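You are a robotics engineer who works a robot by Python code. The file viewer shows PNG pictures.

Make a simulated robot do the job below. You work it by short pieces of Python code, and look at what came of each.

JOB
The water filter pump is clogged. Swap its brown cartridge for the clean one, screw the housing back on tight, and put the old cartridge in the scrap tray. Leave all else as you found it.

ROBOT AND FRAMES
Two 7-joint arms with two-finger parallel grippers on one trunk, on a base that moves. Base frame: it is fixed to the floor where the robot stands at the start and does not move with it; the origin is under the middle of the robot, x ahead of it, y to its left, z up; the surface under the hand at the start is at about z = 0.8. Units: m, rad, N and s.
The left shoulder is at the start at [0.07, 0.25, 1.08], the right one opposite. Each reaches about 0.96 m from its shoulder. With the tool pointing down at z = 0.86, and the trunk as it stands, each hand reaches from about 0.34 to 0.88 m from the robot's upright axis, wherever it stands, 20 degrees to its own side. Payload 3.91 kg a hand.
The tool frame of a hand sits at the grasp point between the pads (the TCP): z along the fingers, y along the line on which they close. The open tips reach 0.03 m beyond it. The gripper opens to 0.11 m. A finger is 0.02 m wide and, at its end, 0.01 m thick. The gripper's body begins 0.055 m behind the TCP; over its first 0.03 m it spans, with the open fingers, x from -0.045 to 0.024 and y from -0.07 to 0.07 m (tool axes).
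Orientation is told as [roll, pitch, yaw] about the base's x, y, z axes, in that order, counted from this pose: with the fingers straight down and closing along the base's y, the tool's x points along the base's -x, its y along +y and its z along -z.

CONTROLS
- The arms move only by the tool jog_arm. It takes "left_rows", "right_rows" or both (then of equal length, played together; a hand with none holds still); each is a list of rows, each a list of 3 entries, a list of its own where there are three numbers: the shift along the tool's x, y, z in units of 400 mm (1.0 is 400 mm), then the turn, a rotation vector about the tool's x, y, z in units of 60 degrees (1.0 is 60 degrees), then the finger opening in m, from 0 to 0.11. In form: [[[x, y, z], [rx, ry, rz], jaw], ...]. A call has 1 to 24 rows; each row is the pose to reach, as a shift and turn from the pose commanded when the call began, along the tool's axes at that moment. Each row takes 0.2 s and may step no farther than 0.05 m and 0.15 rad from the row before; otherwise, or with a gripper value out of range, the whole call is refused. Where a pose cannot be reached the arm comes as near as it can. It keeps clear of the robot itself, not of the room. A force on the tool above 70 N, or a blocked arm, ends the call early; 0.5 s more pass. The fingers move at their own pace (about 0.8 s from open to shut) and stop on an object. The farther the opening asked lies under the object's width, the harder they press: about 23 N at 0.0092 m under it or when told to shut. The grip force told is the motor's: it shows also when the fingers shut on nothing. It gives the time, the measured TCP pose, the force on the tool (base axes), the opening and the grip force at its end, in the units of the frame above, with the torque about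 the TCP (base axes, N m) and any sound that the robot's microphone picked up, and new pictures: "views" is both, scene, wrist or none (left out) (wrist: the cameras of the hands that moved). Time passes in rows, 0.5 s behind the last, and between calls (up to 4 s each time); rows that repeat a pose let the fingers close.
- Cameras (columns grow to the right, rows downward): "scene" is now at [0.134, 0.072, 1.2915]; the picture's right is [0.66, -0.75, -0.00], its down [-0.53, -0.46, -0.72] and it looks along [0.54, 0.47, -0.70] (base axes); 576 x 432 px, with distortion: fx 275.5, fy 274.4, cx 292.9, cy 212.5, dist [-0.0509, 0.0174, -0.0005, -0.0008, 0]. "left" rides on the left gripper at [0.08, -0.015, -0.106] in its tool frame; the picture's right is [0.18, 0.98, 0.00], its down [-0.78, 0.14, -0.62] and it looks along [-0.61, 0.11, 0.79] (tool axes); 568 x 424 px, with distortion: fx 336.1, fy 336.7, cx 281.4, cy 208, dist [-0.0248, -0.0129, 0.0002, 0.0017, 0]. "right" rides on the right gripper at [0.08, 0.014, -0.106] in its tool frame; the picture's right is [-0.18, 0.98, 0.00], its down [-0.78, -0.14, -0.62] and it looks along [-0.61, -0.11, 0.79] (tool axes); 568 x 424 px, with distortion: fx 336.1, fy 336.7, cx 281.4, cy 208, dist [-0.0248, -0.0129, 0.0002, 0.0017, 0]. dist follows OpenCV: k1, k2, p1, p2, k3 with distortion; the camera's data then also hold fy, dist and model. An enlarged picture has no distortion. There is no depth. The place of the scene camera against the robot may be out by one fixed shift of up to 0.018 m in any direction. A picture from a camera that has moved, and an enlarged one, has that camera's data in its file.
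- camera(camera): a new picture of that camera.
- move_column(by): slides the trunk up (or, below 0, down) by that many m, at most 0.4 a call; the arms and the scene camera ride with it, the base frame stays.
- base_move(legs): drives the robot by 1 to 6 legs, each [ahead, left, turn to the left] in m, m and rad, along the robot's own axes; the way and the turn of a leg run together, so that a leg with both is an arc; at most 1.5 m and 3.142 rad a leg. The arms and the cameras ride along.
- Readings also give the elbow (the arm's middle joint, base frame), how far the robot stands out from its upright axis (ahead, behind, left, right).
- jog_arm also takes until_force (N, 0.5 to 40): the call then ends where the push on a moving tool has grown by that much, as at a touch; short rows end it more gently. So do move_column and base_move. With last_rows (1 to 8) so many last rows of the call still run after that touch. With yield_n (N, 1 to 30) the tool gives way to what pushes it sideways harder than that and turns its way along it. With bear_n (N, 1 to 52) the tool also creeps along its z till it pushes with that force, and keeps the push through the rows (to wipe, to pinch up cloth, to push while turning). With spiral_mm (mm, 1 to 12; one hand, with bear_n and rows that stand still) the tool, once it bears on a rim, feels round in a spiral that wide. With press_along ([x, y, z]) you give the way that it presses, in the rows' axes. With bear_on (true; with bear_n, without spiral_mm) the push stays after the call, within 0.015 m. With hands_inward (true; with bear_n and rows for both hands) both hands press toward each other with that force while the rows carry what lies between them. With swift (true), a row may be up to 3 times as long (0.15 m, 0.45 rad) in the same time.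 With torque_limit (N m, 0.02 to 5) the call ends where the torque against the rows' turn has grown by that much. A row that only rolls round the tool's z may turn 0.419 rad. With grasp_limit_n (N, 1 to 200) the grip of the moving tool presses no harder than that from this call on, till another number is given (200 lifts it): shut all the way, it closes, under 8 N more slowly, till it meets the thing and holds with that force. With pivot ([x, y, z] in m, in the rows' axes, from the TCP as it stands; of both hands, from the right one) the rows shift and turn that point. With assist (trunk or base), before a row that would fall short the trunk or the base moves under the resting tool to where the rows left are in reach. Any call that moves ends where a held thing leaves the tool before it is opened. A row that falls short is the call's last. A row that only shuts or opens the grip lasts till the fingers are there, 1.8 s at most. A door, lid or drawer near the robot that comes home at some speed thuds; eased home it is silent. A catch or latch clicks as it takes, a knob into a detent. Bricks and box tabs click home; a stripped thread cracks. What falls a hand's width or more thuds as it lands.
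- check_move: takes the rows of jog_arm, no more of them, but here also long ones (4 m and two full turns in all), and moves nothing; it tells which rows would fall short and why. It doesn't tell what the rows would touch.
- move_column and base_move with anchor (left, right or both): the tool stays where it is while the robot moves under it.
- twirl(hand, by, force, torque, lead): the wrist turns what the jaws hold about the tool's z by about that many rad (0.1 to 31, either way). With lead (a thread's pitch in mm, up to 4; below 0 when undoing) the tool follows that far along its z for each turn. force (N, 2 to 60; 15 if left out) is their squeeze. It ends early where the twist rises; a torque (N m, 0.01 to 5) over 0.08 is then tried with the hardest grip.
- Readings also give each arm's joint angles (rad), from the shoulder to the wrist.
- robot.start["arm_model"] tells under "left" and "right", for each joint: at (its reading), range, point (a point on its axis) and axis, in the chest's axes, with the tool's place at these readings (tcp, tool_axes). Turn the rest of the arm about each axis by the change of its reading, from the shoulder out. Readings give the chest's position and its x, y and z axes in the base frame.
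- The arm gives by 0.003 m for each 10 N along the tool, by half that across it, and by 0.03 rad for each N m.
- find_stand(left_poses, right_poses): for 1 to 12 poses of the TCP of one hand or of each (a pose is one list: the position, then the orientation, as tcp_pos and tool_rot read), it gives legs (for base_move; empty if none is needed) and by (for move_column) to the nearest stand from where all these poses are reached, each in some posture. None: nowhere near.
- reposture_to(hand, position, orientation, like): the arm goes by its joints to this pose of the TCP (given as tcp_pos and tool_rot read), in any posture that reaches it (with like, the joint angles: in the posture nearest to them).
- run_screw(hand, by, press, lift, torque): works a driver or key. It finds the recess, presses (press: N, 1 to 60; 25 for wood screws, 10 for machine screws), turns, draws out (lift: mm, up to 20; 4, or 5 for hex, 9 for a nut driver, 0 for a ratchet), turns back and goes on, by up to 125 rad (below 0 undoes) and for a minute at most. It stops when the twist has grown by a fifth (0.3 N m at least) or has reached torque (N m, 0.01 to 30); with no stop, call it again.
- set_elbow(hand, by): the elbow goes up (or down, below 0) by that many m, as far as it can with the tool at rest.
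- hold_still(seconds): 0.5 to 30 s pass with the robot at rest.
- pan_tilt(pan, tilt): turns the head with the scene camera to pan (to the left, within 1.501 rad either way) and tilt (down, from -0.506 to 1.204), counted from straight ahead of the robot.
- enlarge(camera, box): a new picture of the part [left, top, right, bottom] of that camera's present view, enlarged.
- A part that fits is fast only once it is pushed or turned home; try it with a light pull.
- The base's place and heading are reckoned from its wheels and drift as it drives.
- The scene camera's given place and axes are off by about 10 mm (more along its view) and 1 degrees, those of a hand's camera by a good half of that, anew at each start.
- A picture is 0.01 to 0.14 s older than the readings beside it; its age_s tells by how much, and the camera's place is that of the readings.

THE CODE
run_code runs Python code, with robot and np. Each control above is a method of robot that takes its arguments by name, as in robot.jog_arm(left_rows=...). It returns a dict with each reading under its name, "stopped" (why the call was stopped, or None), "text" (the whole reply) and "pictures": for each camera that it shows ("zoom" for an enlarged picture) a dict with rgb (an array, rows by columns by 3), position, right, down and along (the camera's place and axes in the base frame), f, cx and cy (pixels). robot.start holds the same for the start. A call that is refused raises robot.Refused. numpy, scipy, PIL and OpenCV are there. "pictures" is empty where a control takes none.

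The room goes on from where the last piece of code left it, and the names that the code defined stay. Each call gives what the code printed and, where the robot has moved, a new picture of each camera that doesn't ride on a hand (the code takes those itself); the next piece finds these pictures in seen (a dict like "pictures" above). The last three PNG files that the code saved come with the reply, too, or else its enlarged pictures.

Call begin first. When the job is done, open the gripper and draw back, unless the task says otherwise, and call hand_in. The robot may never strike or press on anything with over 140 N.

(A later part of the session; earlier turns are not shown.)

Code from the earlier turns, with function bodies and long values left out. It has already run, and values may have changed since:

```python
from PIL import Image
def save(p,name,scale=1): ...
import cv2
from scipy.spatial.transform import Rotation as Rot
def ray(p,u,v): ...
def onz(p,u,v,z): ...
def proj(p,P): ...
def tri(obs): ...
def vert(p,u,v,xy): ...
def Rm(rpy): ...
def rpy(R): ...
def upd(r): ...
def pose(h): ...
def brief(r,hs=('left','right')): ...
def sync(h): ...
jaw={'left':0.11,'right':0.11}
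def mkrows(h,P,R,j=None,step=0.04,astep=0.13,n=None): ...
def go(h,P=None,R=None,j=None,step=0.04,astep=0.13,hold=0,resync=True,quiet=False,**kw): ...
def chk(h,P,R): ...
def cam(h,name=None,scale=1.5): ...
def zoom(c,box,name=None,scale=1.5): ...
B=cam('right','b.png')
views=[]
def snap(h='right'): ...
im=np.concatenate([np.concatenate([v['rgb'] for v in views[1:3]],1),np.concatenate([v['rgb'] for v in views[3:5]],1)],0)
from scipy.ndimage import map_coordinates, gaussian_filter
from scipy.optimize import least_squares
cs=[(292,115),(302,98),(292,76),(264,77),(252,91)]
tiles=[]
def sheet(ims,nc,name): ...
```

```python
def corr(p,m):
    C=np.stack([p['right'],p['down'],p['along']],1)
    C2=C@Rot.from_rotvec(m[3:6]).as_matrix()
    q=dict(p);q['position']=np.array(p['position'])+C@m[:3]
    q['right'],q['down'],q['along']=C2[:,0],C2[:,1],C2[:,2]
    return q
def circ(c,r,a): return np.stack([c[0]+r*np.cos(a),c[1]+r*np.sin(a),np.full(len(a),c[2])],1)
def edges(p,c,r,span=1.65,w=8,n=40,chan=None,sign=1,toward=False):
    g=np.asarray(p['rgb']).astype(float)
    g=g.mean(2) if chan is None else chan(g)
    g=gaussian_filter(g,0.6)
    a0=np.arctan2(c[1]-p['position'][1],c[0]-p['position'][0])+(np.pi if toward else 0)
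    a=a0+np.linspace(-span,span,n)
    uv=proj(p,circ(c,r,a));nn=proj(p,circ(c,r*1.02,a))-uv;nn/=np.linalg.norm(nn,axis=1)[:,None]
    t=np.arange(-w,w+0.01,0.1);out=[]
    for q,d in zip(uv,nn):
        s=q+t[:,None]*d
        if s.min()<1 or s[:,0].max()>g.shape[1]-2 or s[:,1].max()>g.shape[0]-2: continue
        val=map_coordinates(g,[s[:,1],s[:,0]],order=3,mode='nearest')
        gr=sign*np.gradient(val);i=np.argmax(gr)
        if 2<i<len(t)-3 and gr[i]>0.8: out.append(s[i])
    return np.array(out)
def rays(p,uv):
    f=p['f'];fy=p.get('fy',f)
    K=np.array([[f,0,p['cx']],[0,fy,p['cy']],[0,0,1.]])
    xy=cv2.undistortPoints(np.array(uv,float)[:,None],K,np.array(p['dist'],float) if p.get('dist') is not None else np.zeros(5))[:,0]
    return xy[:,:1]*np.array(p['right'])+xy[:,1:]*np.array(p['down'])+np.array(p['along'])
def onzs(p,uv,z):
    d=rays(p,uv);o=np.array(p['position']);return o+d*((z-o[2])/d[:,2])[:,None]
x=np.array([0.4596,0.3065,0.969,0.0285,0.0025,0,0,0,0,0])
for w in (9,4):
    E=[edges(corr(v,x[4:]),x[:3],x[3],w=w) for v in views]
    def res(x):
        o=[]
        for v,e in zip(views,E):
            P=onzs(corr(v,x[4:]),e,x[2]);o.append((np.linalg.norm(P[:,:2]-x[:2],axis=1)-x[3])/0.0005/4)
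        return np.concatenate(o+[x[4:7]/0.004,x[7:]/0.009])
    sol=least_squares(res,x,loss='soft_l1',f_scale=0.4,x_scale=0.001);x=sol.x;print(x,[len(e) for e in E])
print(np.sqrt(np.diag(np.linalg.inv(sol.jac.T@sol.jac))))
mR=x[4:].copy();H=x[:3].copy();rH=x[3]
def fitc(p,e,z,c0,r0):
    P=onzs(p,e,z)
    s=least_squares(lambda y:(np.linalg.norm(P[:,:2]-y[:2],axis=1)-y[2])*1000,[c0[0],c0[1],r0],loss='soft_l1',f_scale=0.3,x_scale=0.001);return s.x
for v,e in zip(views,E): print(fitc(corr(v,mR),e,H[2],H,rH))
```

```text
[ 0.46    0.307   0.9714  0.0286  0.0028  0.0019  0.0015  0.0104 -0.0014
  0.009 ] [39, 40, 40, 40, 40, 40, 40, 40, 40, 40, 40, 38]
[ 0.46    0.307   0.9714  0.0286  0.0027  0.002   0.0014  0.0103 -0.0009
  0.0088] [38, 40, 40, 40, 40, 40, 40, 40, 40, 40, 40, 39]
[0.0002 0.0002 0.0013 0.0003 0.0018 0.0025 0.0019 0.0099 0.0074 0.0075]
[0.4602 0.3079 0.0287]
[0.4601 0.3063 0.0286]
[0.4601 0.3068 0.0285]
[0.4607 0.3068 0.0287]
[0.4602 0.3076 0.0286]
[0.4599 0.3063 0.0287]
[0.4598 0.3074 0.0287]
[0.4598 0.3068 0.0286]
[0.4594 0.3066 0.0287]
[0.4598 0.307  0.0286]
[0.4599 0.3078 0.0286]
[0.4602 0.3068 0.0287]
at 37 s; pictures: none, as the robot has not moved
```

```python
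r=go('right',[0.46,0.27,1.11],Rm([0,0,0]),quiet=True)
cv=[]
for P,o in [([0.60,0.36,1.11],[0,0,0]),([0.728,0.357,1.02],[0,0,0]),([0.728,0.357,1.02],[0,0,1.0]),([0.728,0.357,1.02],[0,0,-1.0]),([0.728,0.357,1.02],[0,0,-2.0]),([0.728,0.357,1.02],[0,0,-3.0])]:
    if len(cv)==1: go('right',[0.728,0.357,1.10],Rm(o),quiet=True)
    r=go('right',P,Rm(o),hold=2,quiet=True)
    print(r['stopped'],r['right_tcp_pos'],r['right_tool_rot'],r['right_joint angles'])
    cv.append(corr(snap(),mR))
sheet([v['rgb'][:300] for v in cv],3,'a.png')
```

```text
None [0.5999, 0.3597, 1.1102] [0.004, 0.001, -0.001] [1.665, 0.021, -1.562, 1.292, -1.484, 1.602, -1.868]
None [0.7283, 0.3563, 1.0197] [-0.005, -0.007, -0.001] [1.536, -0.194, -1.632, 0.637, -1.559, 1.506, -2.309]
None [0.727, 0.3541, 1.0214] [0.001, 0.001, 0.693] [1.536, -0.187, -1.625, 0.646, -1.553, 1.511, -3.002]
None [0.7289, 0.3574, 1.0213] [0.005, -0.002, -1.006] [1.538, -0.194, -1.634, 0.637, -1.55, 1.503, -1.306]
None [0.7272, 0.3566, 1.0186] [-0.005, -0.002, -1.998] [1.534, -0.199, -1.635, 0.625, -1.541, 1.508, -0.319]
None [0.726, 0.3586, 1.0206] [0.005, -0.002, -2.999] [1.539, -0.201, -1.642, 0.623, -1.538, 1.508, 0.684]
at 51 s; pictures: scene, a.png
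```

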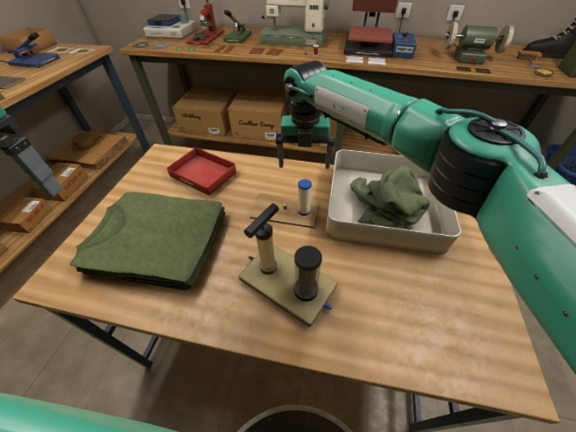

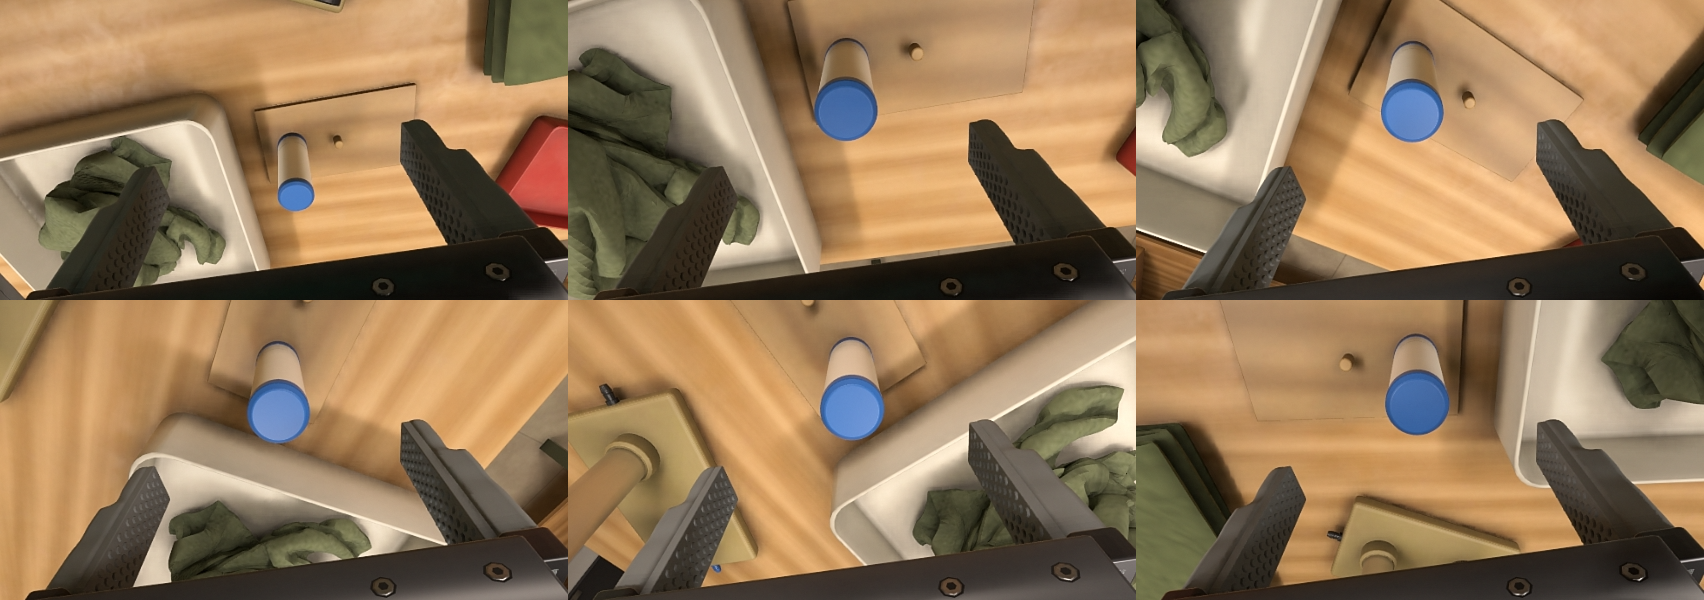

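```python
blue=lambda g:g[...,0]-g[...,2]
def fit_top(vs,c,r,chan=None,ws=(9,4),sign=1):
    x=np.array([*c,r])
    for w in ws:
        E=[edges(v,x[:3],x[3],w=w,chan=chan,sign=sign) for v in vs]
        def res(x): return np.concatenate([(np.linalg.norm(onzs(v,e,x[2])[:,:2]-x[:2],axis=1)-x[3])*1000 for v,e in zip(vs,E) if len(e)])
        x=least_squares(res,x,loss='soft_l1',f_scale=0.4,x_scale=0.001).x
    print('fit',x,[len(e) for e in E])
    for v,e in zip(vs,E):
        if len(e)>5: print('   ',fitc(v,e,x[2],x[:2],x[3]))
    return x
C=fit_top(cv,[0.728,0.357,0.92],0.019,blue)
print('peg',tri([(cv[0],338,141),(cv[1],917-568,53),(cv[2],1469-1136,101),(cv[5],1346-1136,64)]))
V=[corr(v,mR) for v in views]
print('rod base',tri([(V[11],461,121),(V[0],333,240),(V[5],66,47)]))
print('board',tri([(cv[0],255,110),(cv[5],1459-1136,114)]),tri([(cv[0],415,84),(cv[5],1257-1136,119)]))
print('plate corner',tri([(V[8],443,83),(V[9],1028-568,121),(V[10],1611-1136,98),(V[11],413,20),(V[0],558/1.5,255/1.5)]))
print('plate corner',tri([(V[8],199,81),(V[9],808-568,118),(V[10],1392-1136,161),(V[11],200,104),(V[0],317/1.5,44/1.5)]))
r=go('right',[0.70,0.33,1.12],Rm([0,0,-1.0]),quiet=True)
r=go('right',[0.45,0.40,1.14],Rm([0,0,0]),hold=2)
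V2=[corr(snap(),mR)]
r=go('right',[0.50,0.33,1.12],Rm([0,0,1.1]),hold=2)
V2.append(corr(snap(),mR))
save(V2[0],'a.png',2);save(V2[1],'b.png',2)
```

```text
fit [0.7316 0.3549 0.9232 0.0194] [40, 40, 40, 40, 40, 40]
    [0.7331 0.3551 0.0195]
    [0.7306 0.3544 0.0195]
    [0.7314 0.3548 0.0197]
    [0.7307 0.3549 0.0198]
    [0.732  0.3558 0.0198]
    [0.7322 0.3549 0.0196]
peg (array([0.7324, 0.4158, 0.8165]), [array([-0. ,  0.1]), array([ 0.4, -0.1]), array([0.3, 0.1]), array([ 0.6, -0.1])])
rod base (array([0.5067, 0.4123, 0.9815]), [array([ 0.3, -1. ]), array([-0.7,  0.5]), array([0.4, 0.1])])
board (array([0.6763, 0.316 , 0.8026]), [array([-1.1,  0.3]), array([-1.5, -0. ])]) (array([0.6814, 0.5173, 0.8028]), [array([0.7, 0.2]), array([ 0.9, -0. ])])
plate corner (array([0.4679, 0.4818, 0.8174]), [array([0.1, 0.8]), array([1. , 1.1]), array([-0.3,  1.9]), array([ 0.8, -1.2]), array([ 0.5, -2.5])])
plate corner (array([0.4962, 0.2321, 0.8085]), [array([1.5, 0.3]), array([-0.2,  0.7]), array([-0.5,  0.2]), array([0.1, 0.3]), array([ 0.4, -1.4])])
t 57.2 stopped: None
  right [0.4502, 0.4024, 1.1403] [0.002, 0.002, -0.007] F [0.9, -0.7, -0.5] T [0.03, 0.04, 0.01] open 0.1099 0.1 q [1.693, -0.031, -1.478, 1.639, -1.442, 1.646, -1.454]
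  >> ["right joints allow a turn about the tool's z of: [4.538, -1.396]"]
t 59.5 stopped: None
  right [0.4994, 0.3302, 1.1197] [0.0, -0.002, 1.106] F [0.2, -0.3, 0.2] T [-0.02, 0.0, 0.01] open 0.1099 0.1 q [1.625, 0.147, -1.47, 1.693, -1.506, 1.669, -2.693]
  >> ["right joints allow a turn about the tool's z of: [5.76, -0.175]"]
at 60 s; pictures: scene, a.png, b.png
```

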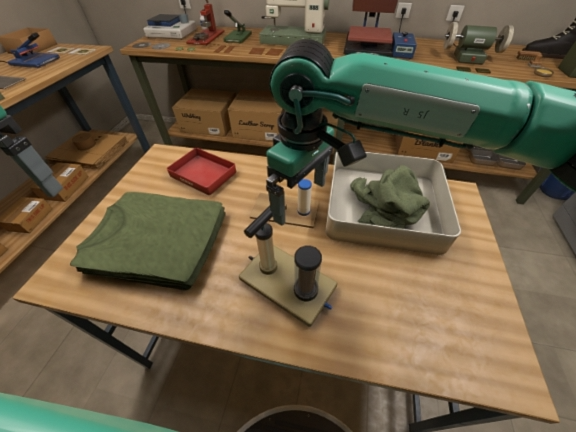

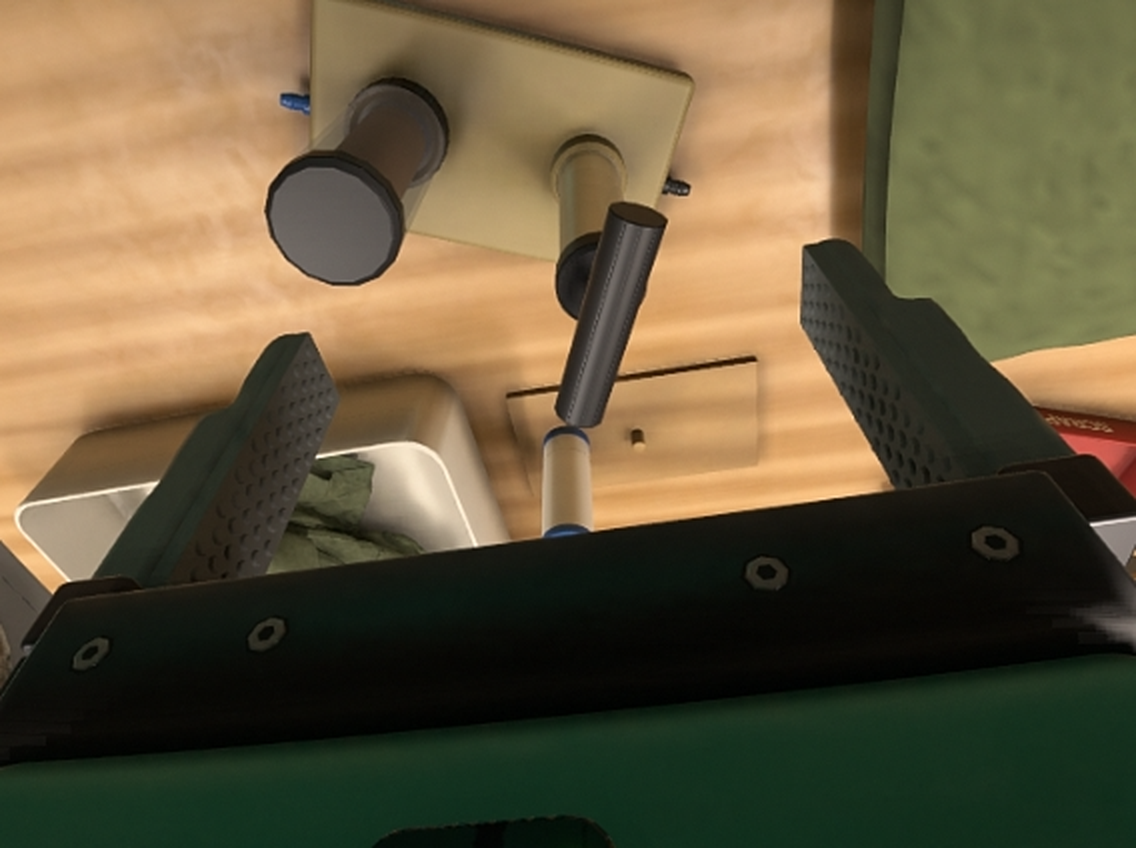

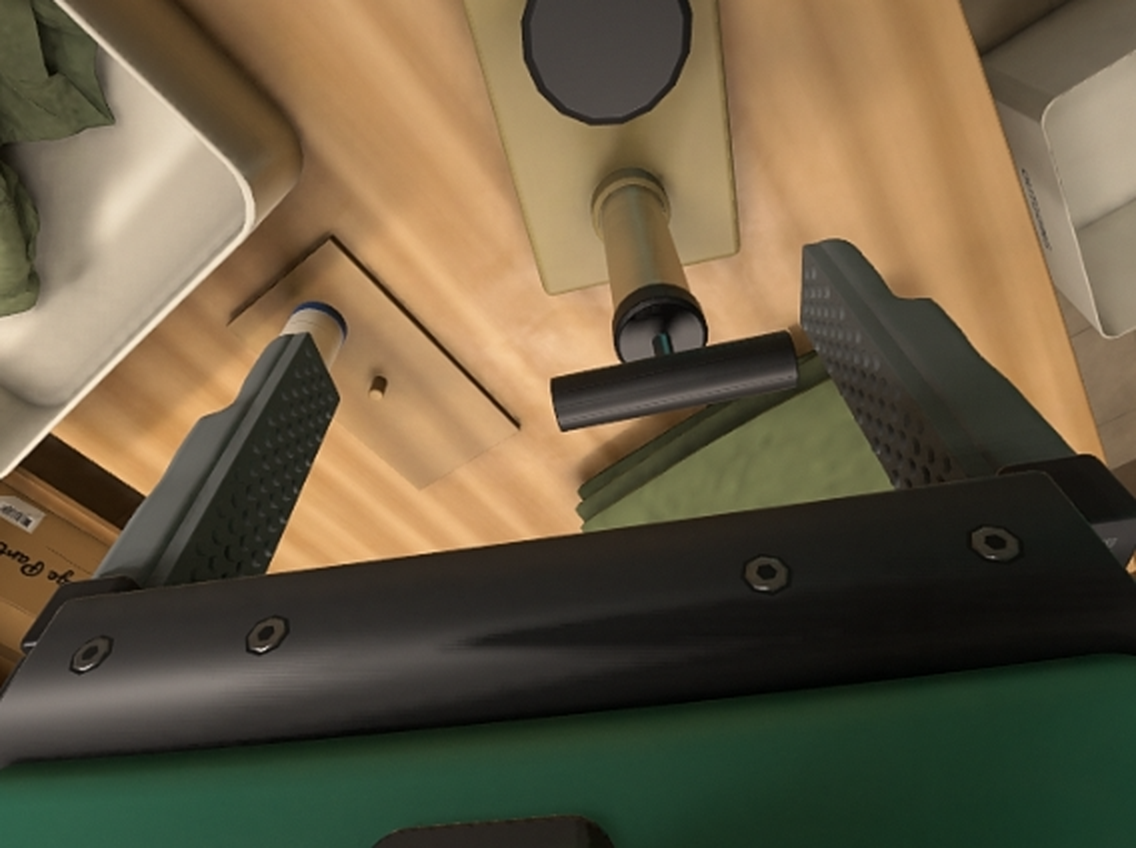

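```python
print('handle near end',tri([(V2[0],319,108),(V2[1],396.5,180),(V[11],529,68)]))
print('rod',tri([(V[11],461,121),(V[0],333,240),(V[5],66,47),(V2[1],330,168)]))
Bx=np.array([0.5067,0.4123])
# barrel width in V2[0] at v=105 (u 280..312)
def lateral(p,u,v,xy):
    o,d=ray(p,u,v);d2=d[:2]/np.linalg.norm(d[:2]);w=np.array(xy)-o[:2]
    return d2[0]*w[1]-d2[1]*w[0], vert(p,u,v,xy)[2]
print(lateral(V2[1],303.5,125,Bx),lateral(V2[1],339.5,125,Bx))
def side(phi,tilt): return Rm([0,np.radians(90-tilt),np.radians(phi)+np.pi])
for phi in (-50,-70):
    R=side(phi,15);G=np.array([*Bx,0.885])
    print(phi,rpy(R));chk('left',G-0.12*R[:,2]+[0,0,0.08],R)
    print(robot.find_stand(left_poses=[[*G,*rpy(R)],[*(G-0.12*R[:,2]),*rpy(R)]])['text'])
```

```text
handle near end (array([0.4651, 0.4302, 1.0131]), [array([-0.5, -0.9]), array([-1.7,  0.4]), array([ 1.7, -1.1])])
rod (array([0.5061, 0.4111, 0.982 ]), [array([-0.3, -1. ]), array([-0.9, -0.1]), array([2.4, 1.4]), array([0.1, 2.3])])
(np.float64(0.016808792052434976), np.float64(0.8801133920436321)) (np.float64(-0.019748643378762754), np.float64(0.904566661250884))
-50 [-0.      1.309   2.2689]
every row is in reach
legs: []
by: 0.0
-70 [0.     1.309  1.9199]
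left hand would fall short: row 7, 8 (row 7: joint 1, 5 at its end (1 is at the shoulder); short by 0.004 m and 0.035 rad; another posture of the arm reaches the last pose; with assist the robot looks for a place from which the rows are in reach)
legs: []
by: 0.0
at 60 s; pictures: scene
```

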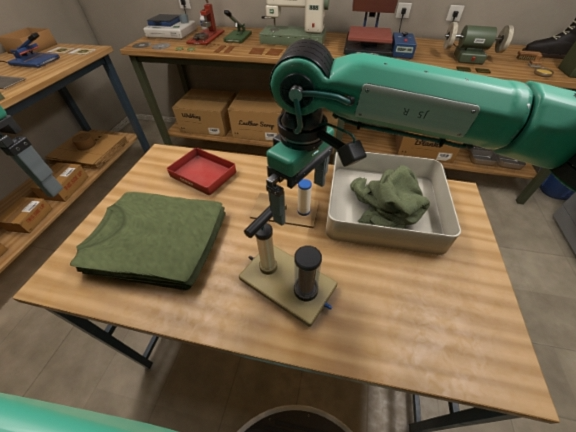

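```python
r=go('right',[H[0],H[1]-0.03,1.12],Rm([0,0,0.0]),quiet=True)
RL=side(-52,15);G=np.array([*Bx,0.876])
pre=G-0.10*RL[:,2]
chk('left',pre+[0,0,0.15],RL)
r=go('left',[pre[0]-0.02,pre[1]+0.04,1.12],RL,hold=1)
print(r['left_elbow'])
L0=cam('left','a.png')
```

```text
left hand would fall short: row 8 (row 8: joint 1, 5 at its end (1 is at the shoulder); short by 0.018 m and 0.14 rad; another posture of the arm reaches the last pose; with assist the robot looks for a place from which the rows are in reach)
t 66.3 stopped: None
  left [0.427, 0.5275, 1.1189] [0.016, 1.311, 2.247] F [0.4, -0.1, 0.1] T [-0.02, 0.01, -0.02] open 0.1099 0.0 q [-0.846, 1.302, 0.656, 2.431, 2.016, -0.347, 2.395]
  >> ["left joints allow a turn about the tool's z of: [5.585, -0.873]"]
[0.011, 0.8871, 1.1723]
at 66 s; pictures: scene, a.png
```

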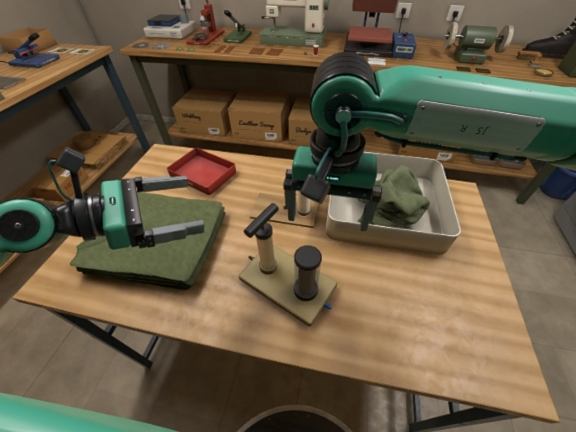

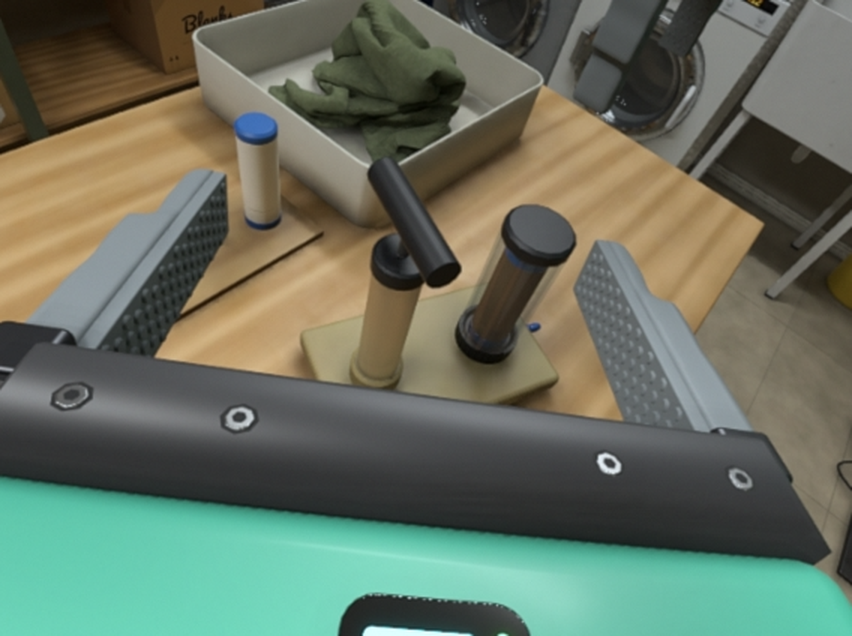

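```python
chk('left',pre,RL);chk('left',G,RL)
r=go('left',pre+[0,0,0.06],RL,hold=1)
print(r['left_elbow'])
L1=cam('left','a.png')
r=upd(robot.pan_tilt(pan=0.55,tilt=0.95));S2=r['pictures']['scene'];save(S2,'b.png',2)
```

```text
every row is in reach
every row is in reach
t 68.7 stopped: None
  left [0.4446, 0.4901, 0.9639] [-0.016, 1.31, 2.22] F [-1.0, -0.7, 0.4] T [0.01, 0.0, 0.02] open 0.1099 0.1 q [-0.222, 1.196, -0.353, 2.238, 2.005, -0.164, 2.005]
  >> ["left joints allow a turn about the tool's z of: [5.236, -1.745]"]
[0.0545, 0.8677, 1.0964]
at 70 s; pictures: scene, a.png, b.png
```

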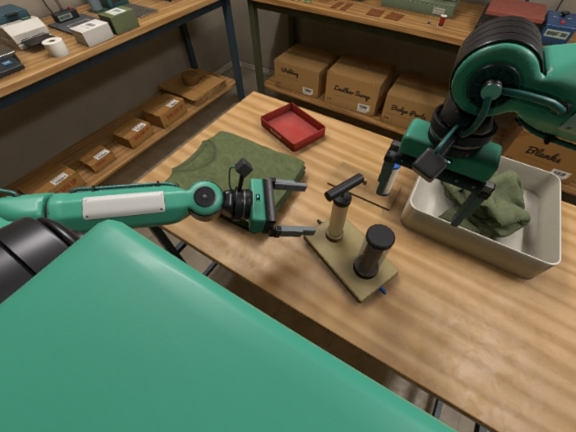

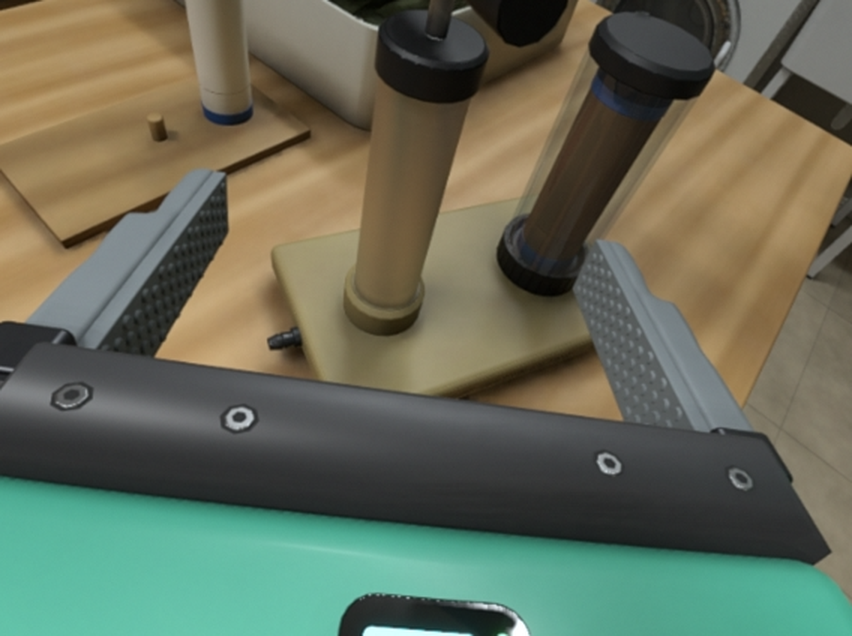

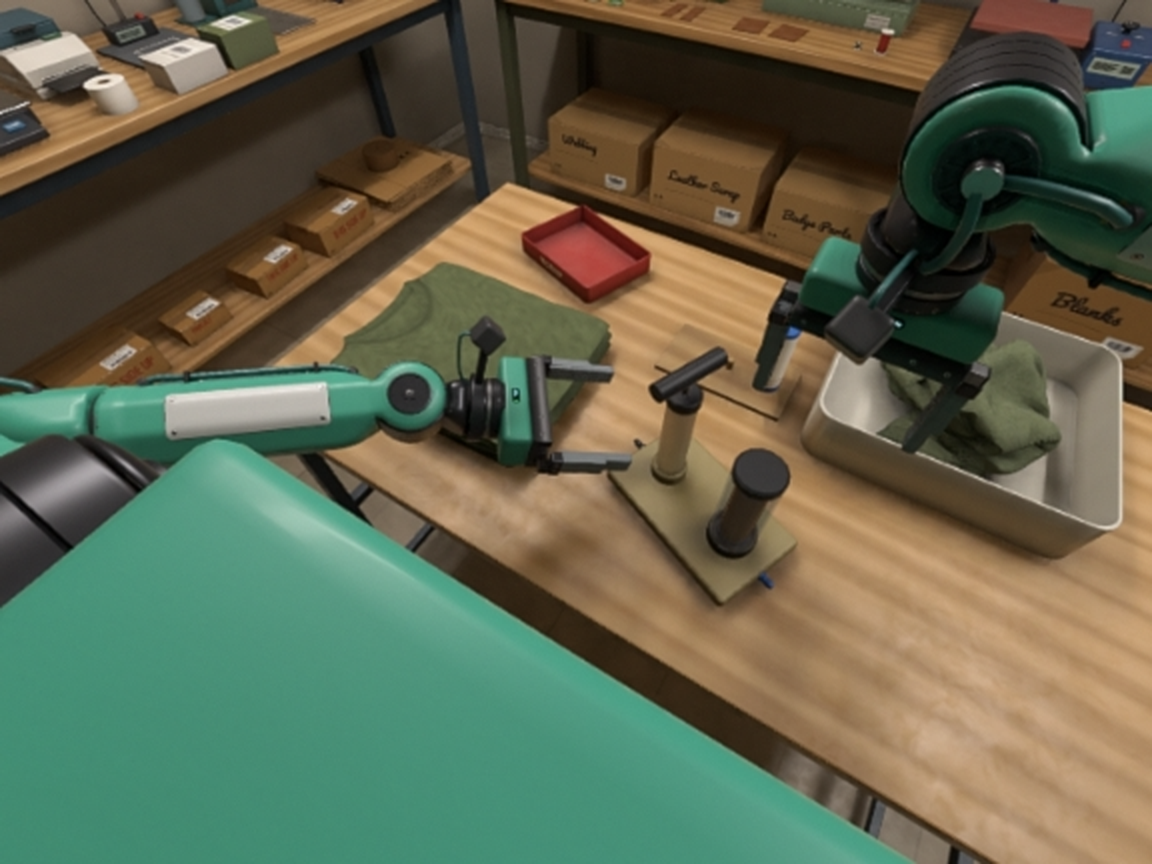

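```python
r=go('left',G-0.06*RL[:,2]+[0,0,0.015],RL,j=0.075,hold=1,until_force=5)
L2=cam('left')
r=go('left',G,RL,hold=2,until_force=5)
L3=cam('left','a.png',2)
save(L2,'b.png',1.5)
P,R=pose('left')
print(proj(L3,[P,P+0.03*R[:,2],[*Bx,0.835],[*Bx,0.876],[*Bx,0.9]])*2)
```

```text
t 73.2 stopped: None
  left [0.4715, 0.4566, 0.9058] [-0.011, 1.309, 2.222] F [-0.5, -0.2, 0.3] T [0.01, 0.0, -0.02] open 0.0753 0.1 q [-0.016, 1.044, -0.6, 2.094, 1.861, -0.162, 2.042]
  >> ["left joints allow a turn about the tool's z of: [5.061, -1.745]"]
t 76.3 stopped: None
  left [0.508, 0.4133, 0.8753] [-0.011, 1.309, 2.224] F [-0.4, 0.4, -0.4] T [-0.02, 0.02, -0.01] open 0.0753 0.1 q [0.265, 0.962, -0.92, 1.967, 1.709, -0.063, 2.197]
  >> ["left joints allow a turn about the tool's z of: [6.283, -1.92]"]
[[562.3792 403.3968]
 [562.4854 326.3159]
 [541.471  503.3113]
 [571.1063 402.4746]
 [596.2679 316.9998]]
at 76 s; pictures: scene, a.png, b.png
```

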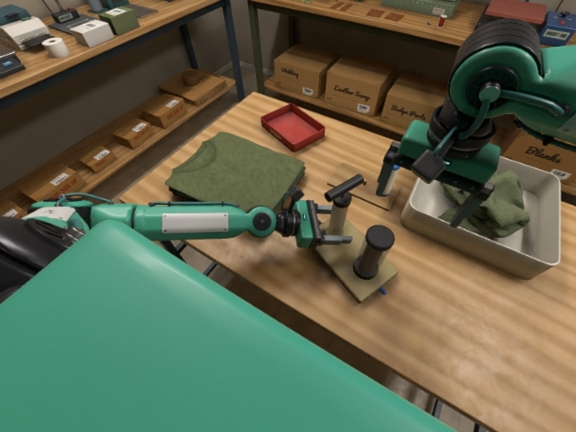

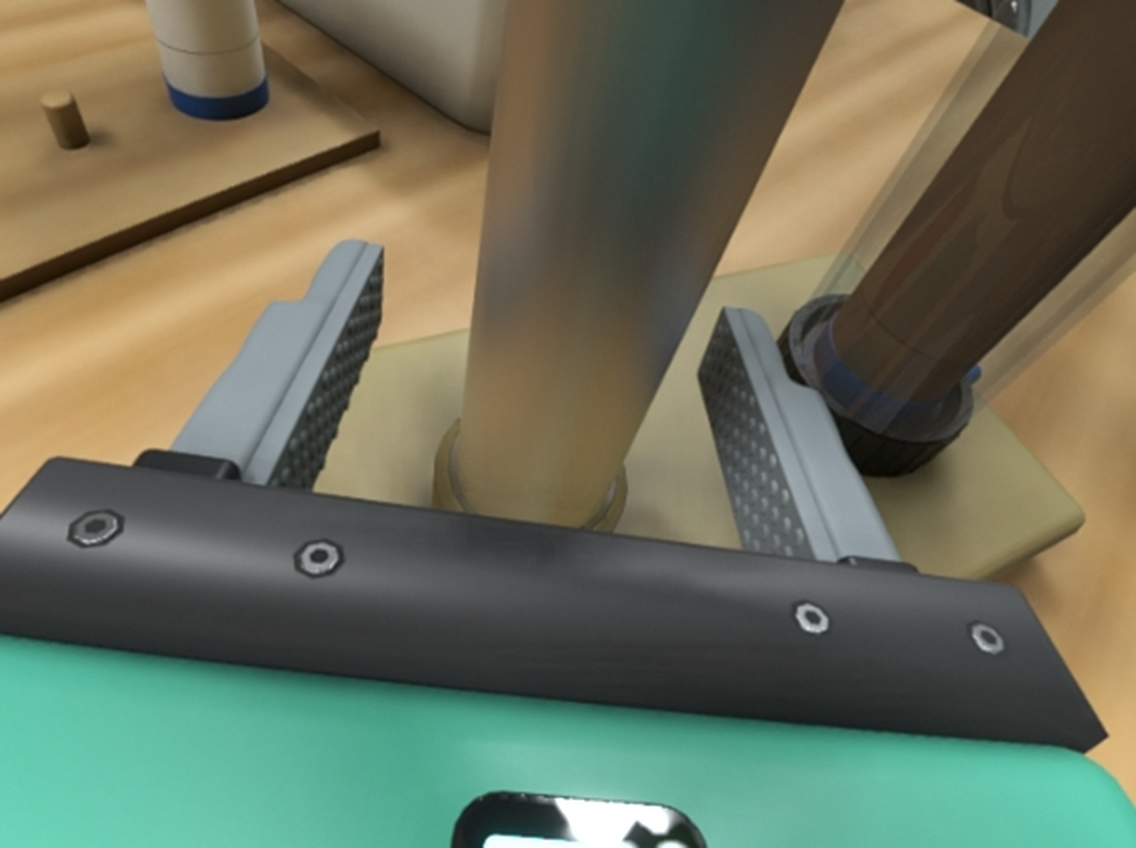

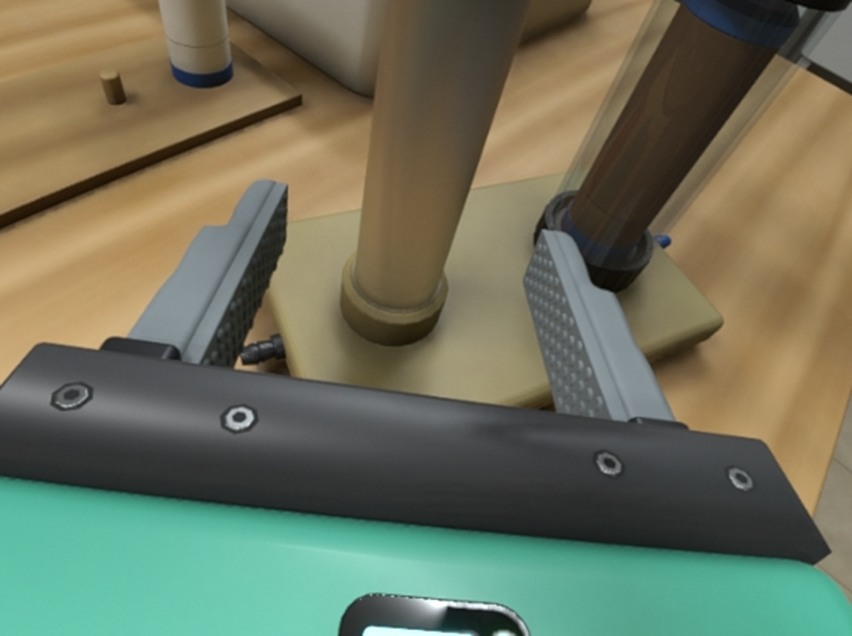

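```python
def rel(h,d=(0,0,0),rv=(0,0,0),j=None,n=1,hold=0,base=False,quiet=False,**kw):
    # move relative to the commanded pose; d in tool axes (or base axes if base)
    P,R=pose(h)
    d=np.array(d,float);rv=np.array(rv,float)
    if base: d=R.T@d;rv=R.T@rv
    if j is not None: jaw[h]=j
    rows=[[(d*i/n/0.4).tolist(),(rv*i/n/(np.pi/3)).tolist(),float(jaw[h])] for i in range(1,n+1)]
    rows+= [rows[-1]]*hold
    r=upd(robot.jog_arm(**{h+'_rows':rows},**kw))
    if not quiet: show(r,(h,))
    return r
def show(r,hs=('left','right')):
    brief(r,hs)
    extra=[l for l in r['text'].split('\n') if not any(l.startswith(k) for k in('time_s','left_','right_','trunk travel','robot x','stands out','chest','head pan'))]
    if extra: print('  >>',extra)
r=rel('left',[0,0.0014,0],j=0.046,hold=3)
r=rel('left',j=0.0,hold=5,grasp_limit_n=6)
L4=cam('left','a.png',2)
```

```text
t 78.0 stopped: None
  left [0.5059, 0.4116, 0.8734] [-0.003, 1.312, 2.233] F [0.4, -1.0, -0.3] T [-0.01, -0.01, 0.01] open 0.046 0.2 q [0.269, 0.963, -0.929, 1.969, 1.703, -0.056, 2.204]
  >> ["left joints allow a turn about the tool's z of: [6.283, -1.92]"]
t 80.1 stopped: None
  left [0.5068, 0.4113, 0.8754] [0.006, 1.304, 2.234] F [-1.8, -2.4, 0.4] T [0.04, -0.09, -0.04] open 0.0356 7.3 q [0.298, 0.974, -0.962, 1.969, 1.688, -0.047, 2.238]
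  >> ["left joints allow a turn about the tool's z of: [6.283, -1.92]"]
at 80 s; pictures: scene, a.png
```

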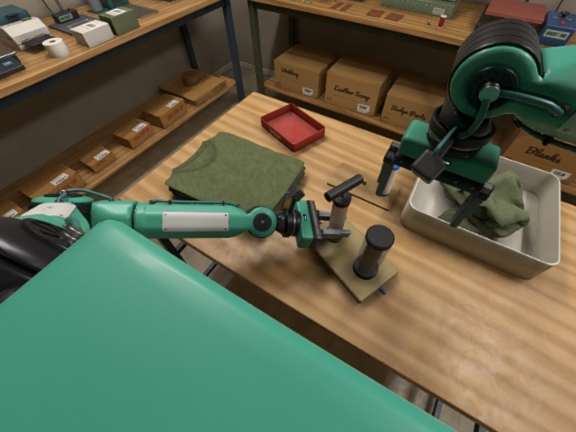

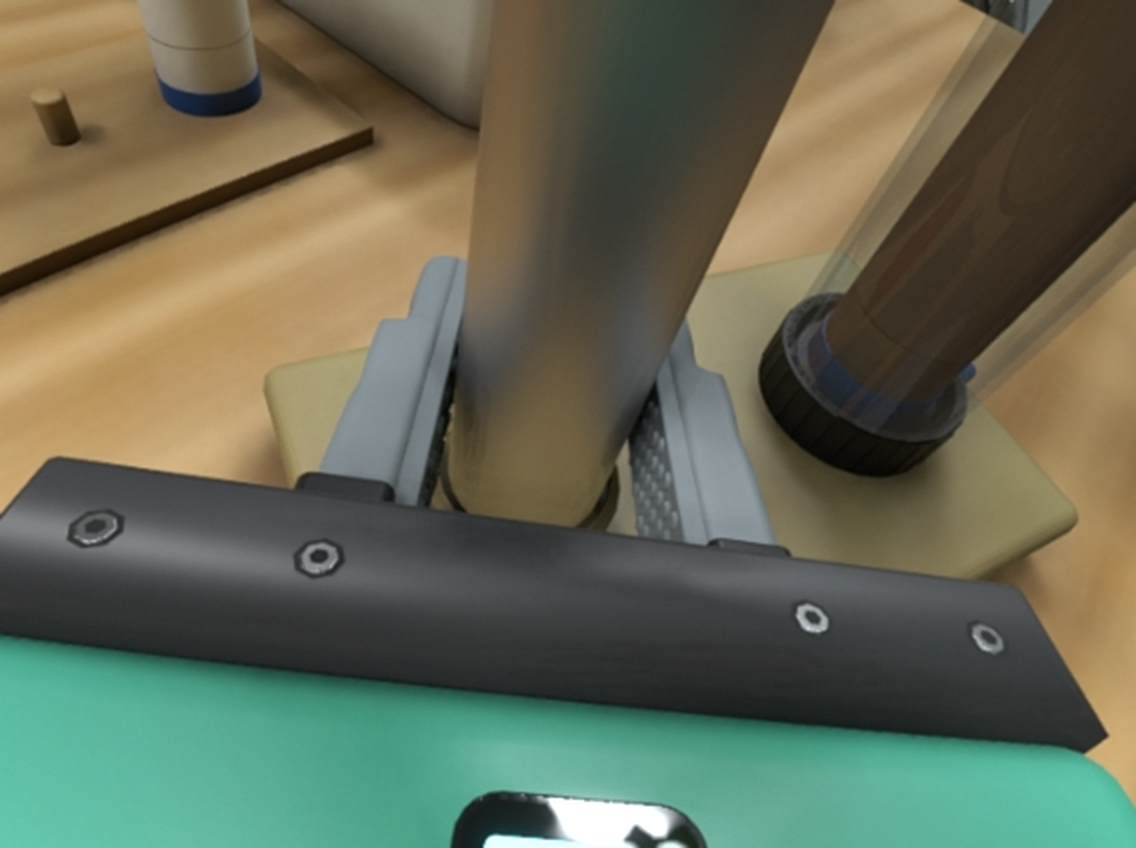

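```python
r=rel('left',j=0.0,hold=4,grasp_limit_n=200)
L5=cam('left')
hv=[]
jaw['right']=0.08
for yaw in (0.0,-1.2,-2.4,-3.6):
    r=go('right',[H[0],H[1],1.07],Rm([0,0,yaw]),hold=2,quiet=True)
    hv.append(corr(snap(),mR))
show(r)
H2=fit_top(hv,H,rH,ws=(6,4))
sheet([v['rgb'][:300] for v in hv],2,'a.png')
```

```text
t 81.2 stopped: None
  left [0.5068, 0.4113, 0.8754] [-0.001, 1.305, 2.234] F [0.1, -0.7, -0.3] T [-0.06, -0.11, -0.02] open 0.0356 22.9 q [0.305, 0.977, -0.972, 1.974, 1.539, -0.037, 2.389]
  >> ["left joints allow a turn about the tool's z of: [6.283, -1.92]"]
t 90.3 stopped: None
  left [0.5067, 0.4114, 0.8754] [0.002, 1.305, 2.232] F [-1.2, -0.8, 0.4] T [-0.03, -0.05, -0.24] open 0.0356 22.7 q [0.291, 0.972, -0.953, 1.97, 1.679, -0.051, 2.241]
  right [0.4591, 0.3068, 1.0699] [0.002, 0.005, 2.683] F [-0.3, 0.2, 0.3] T [0.01, 0.0, -0.04] open 0.0799 0.0 q [1.59, 0.208, -1.562, 1.866, -1.557, 1.581, 2.117]
  >> ["right joints allow a turn about the tool's z of: [0.873, -5.061]"]
fit [0.4599 0.3065 0.9719 0.0284] [40, 40, 40, 38]
    [0.4589 0.3067 0.0284]
    [0.4605 0.3066 0.0285]
    [0.4596 0.3058 0.0284]
    [0.4604 0.3068 0.0287]
at 90 s; pictures: scene, a.png
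```

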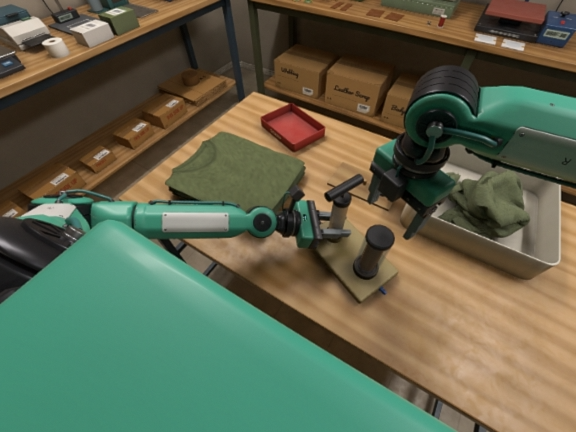

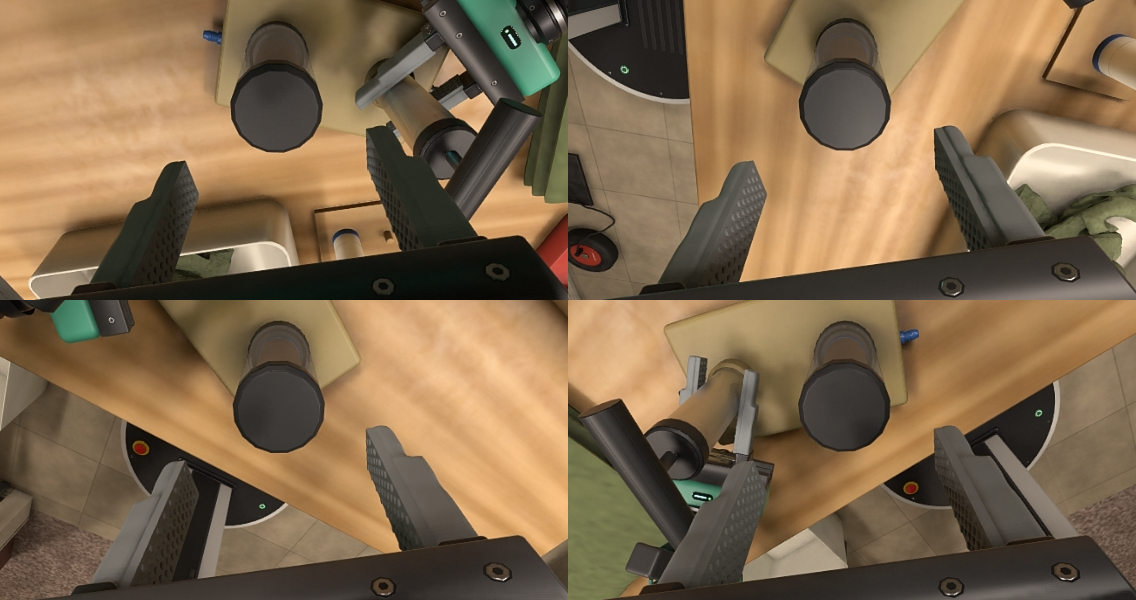

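```python
Hxy=np.array([0.4599,0.3067])
r=go('right',[*Hxy,1.015],Rm([0,0,-3.6]),hold=1)
r=go('right',[*Hxy,0.960],Rm([0,0,-3.6]),hold=2,until_force=5)
R1=cam('right','a.png',1.5)
zoom('scene',[290,130,450,300],'b.png',1.5);
```

```text
t 91.2 stopped: None
  right [0.4587, 0.3059, 1.0153] [-0.005, -0.001, 2.684] F [-0.4, 0.6, 0.1] T [-0.02, -0.02, 0.02] open 0.0799 0.1 q [1.513, 0.208, -1.628, 1.859, -1.649, 1.517, 2.112]
  >> ["right joints allow a turn about the tool's z of: [0.873, -5.061]"]
t 94.0 stopped: None
  right [0.4609, 0.3076, 0.9595] [-0.005, -0.003, 2.684] F [-0.1, -0.8, 0.6] T [-0.02, -0.02, -0.03] open 0.0799 0.0 q [1.436, 0.201, -1.695, 1.824, -1.74, 1.456, 2.1]
  >> ["right joints allow a turn about the tool's z of: [0.873, -5.061]"]
at 94 s; pictures: scene, a.png, b.png
```

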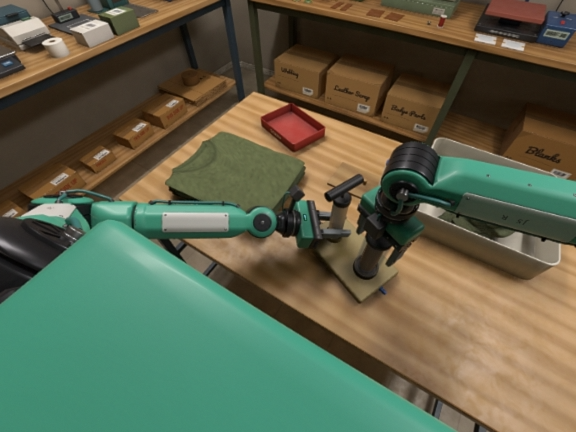

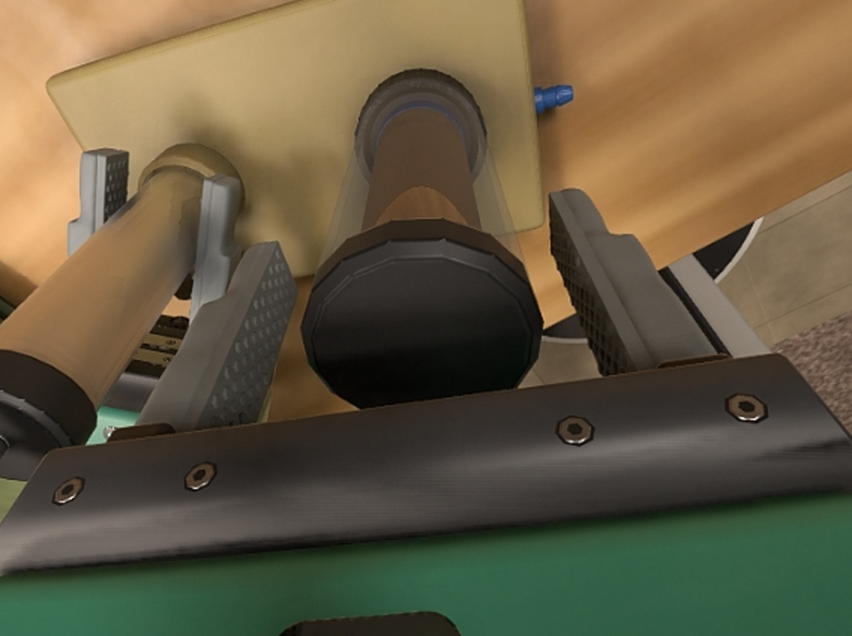

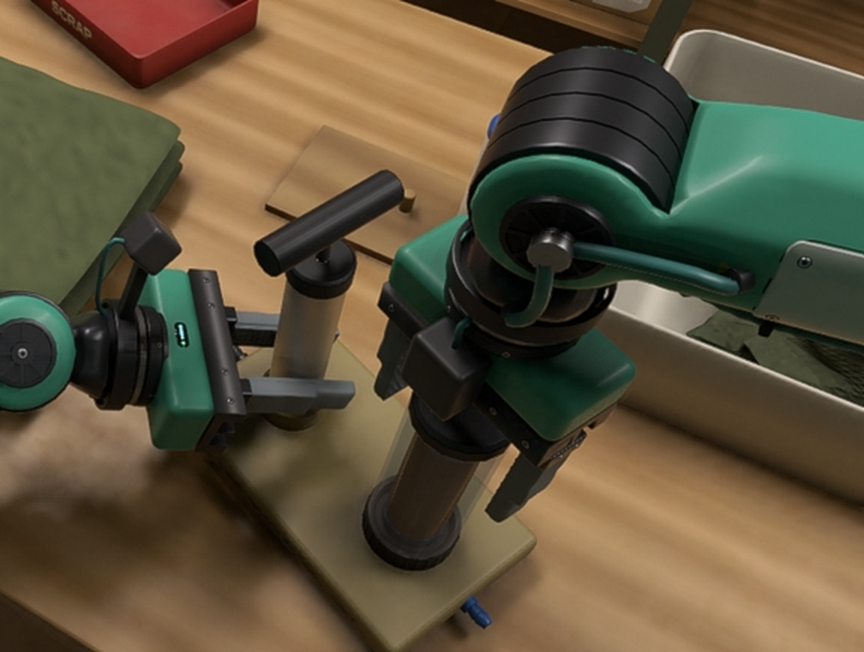

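```python
r=rel('right',[-0.0007,-0.0006,0],base=True,j=0.066,hold=2)
r=rel('right',j=0.0,hold=5,grasp_limit_n=200)
La=cam('left')
for i in range(3):
    r=rel('right',[0,0,-0.00005],[0,0,-0.1],n=2,hold=1,quiet=True);show(r)
Lb=cam('left');Rb=cam('right','b.png')
sheet([La['rgb'],Lb['rgb']],2,'a.png')
```

```text
t 95.0 stopped: None
  right [0.4603, 0.3068, 0.9608] [-0.003, -0.003, 2.684] F [-0.3, 0.0, 0.5] T [-0.04, 0.01, -0.01] open 0.066 0.1 q [1.438, 0.202, -1.695, 1.827, -1.74, 1.457, 2.101]
  >> ["right joints allow a turn about the tool's z of: [0.873, -5.061]"]
t 97.0 stopped: None
  right [0.46, 0.3064, 0.961] [0.002, 0.001, 2.684] F [-0.5, -1.9, -0.2] T [-0.14, 0.12, 0.02] open 0.0557 22.9 q [1.438, 0.201, -1.695, 1.827, -1.738, 1.461, 2.101]
  >> ["right joints allow a turn about the tool's z of: [0.873, -5.061]"]
t 97.8 stopped: None
  left [0.5067, 0.4115, 0.8754] [0.002, 1.305, 2.232] F [-1.0, -0.8, 0.3] T [0.0, 0.05, -0.26] open 0.0356 22.8 q [0.291, 0.972, -0.953, 1.97, 1.679, -0.051, 2.241]
  right [0.4601, 0.3064, 0.961] [0.001, -0.001, 2.777] F [-1.2, -1.4, 1.8] T [0.02, -0.03, -0.33] open 0.0557 23.4 q [1.442, 0.201, -1.698, 1.827, -1.735, 1.457, 2.011]
  >> ["right joints allow a turn about the tool's z of: [1.047, -4.887]"]
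t 98.4 stopped: None
  left [0.5067, 0.4115, 0.8754] [0.002, 1.305, 2.232] F [-0.1, -1.0, -0.5] T [0.01, -0.02, -0.15] open 0.0356 22.8 q [0.291, 0.972, -0.953, 1.97, 1.679, -0.049, 2.241]
  right [0.4601, 0.3065, 0.9611] [0.002, 0.0, 2.874] F [-1.9, -3.3, -0.3] T [0.03, -0.03, -0.28] open 0.0557 23.4 q [1.445, 0.201, -1.702, 1.827, -1.733, 1.454, 1.913]
  >> ["right joints allow a turn about the tool's z of: [1.047, -4.887]"]
t 99.2 stopped: None
  left [0.5067, 0.4115, 0.8754] [0.002, 1.305, 2.232] F [0.3, -0.5, -0.6] T [-0.09, -0.09, -0.1] open 0.0356 23.4 q [0.291, 0.972, -0.953, 1.97, 1.679, -0.051, 2.241]
  right [0.4601, 0.3065, 0.9611] [0.003, -0.001, 2.982] F [-1.5, -3.5, 0.0] T [0.06, 0.01, -0.17] open 0.0557 22.4 q [1.45, 0.199, -1.707, 1.827, -1.73, 1.449, 1.806]
  >> ["right joints allow a turn about the tool's z of: [1.222, -4.712]"]
at 99 s; pictures: scene, b.png, a.png
```

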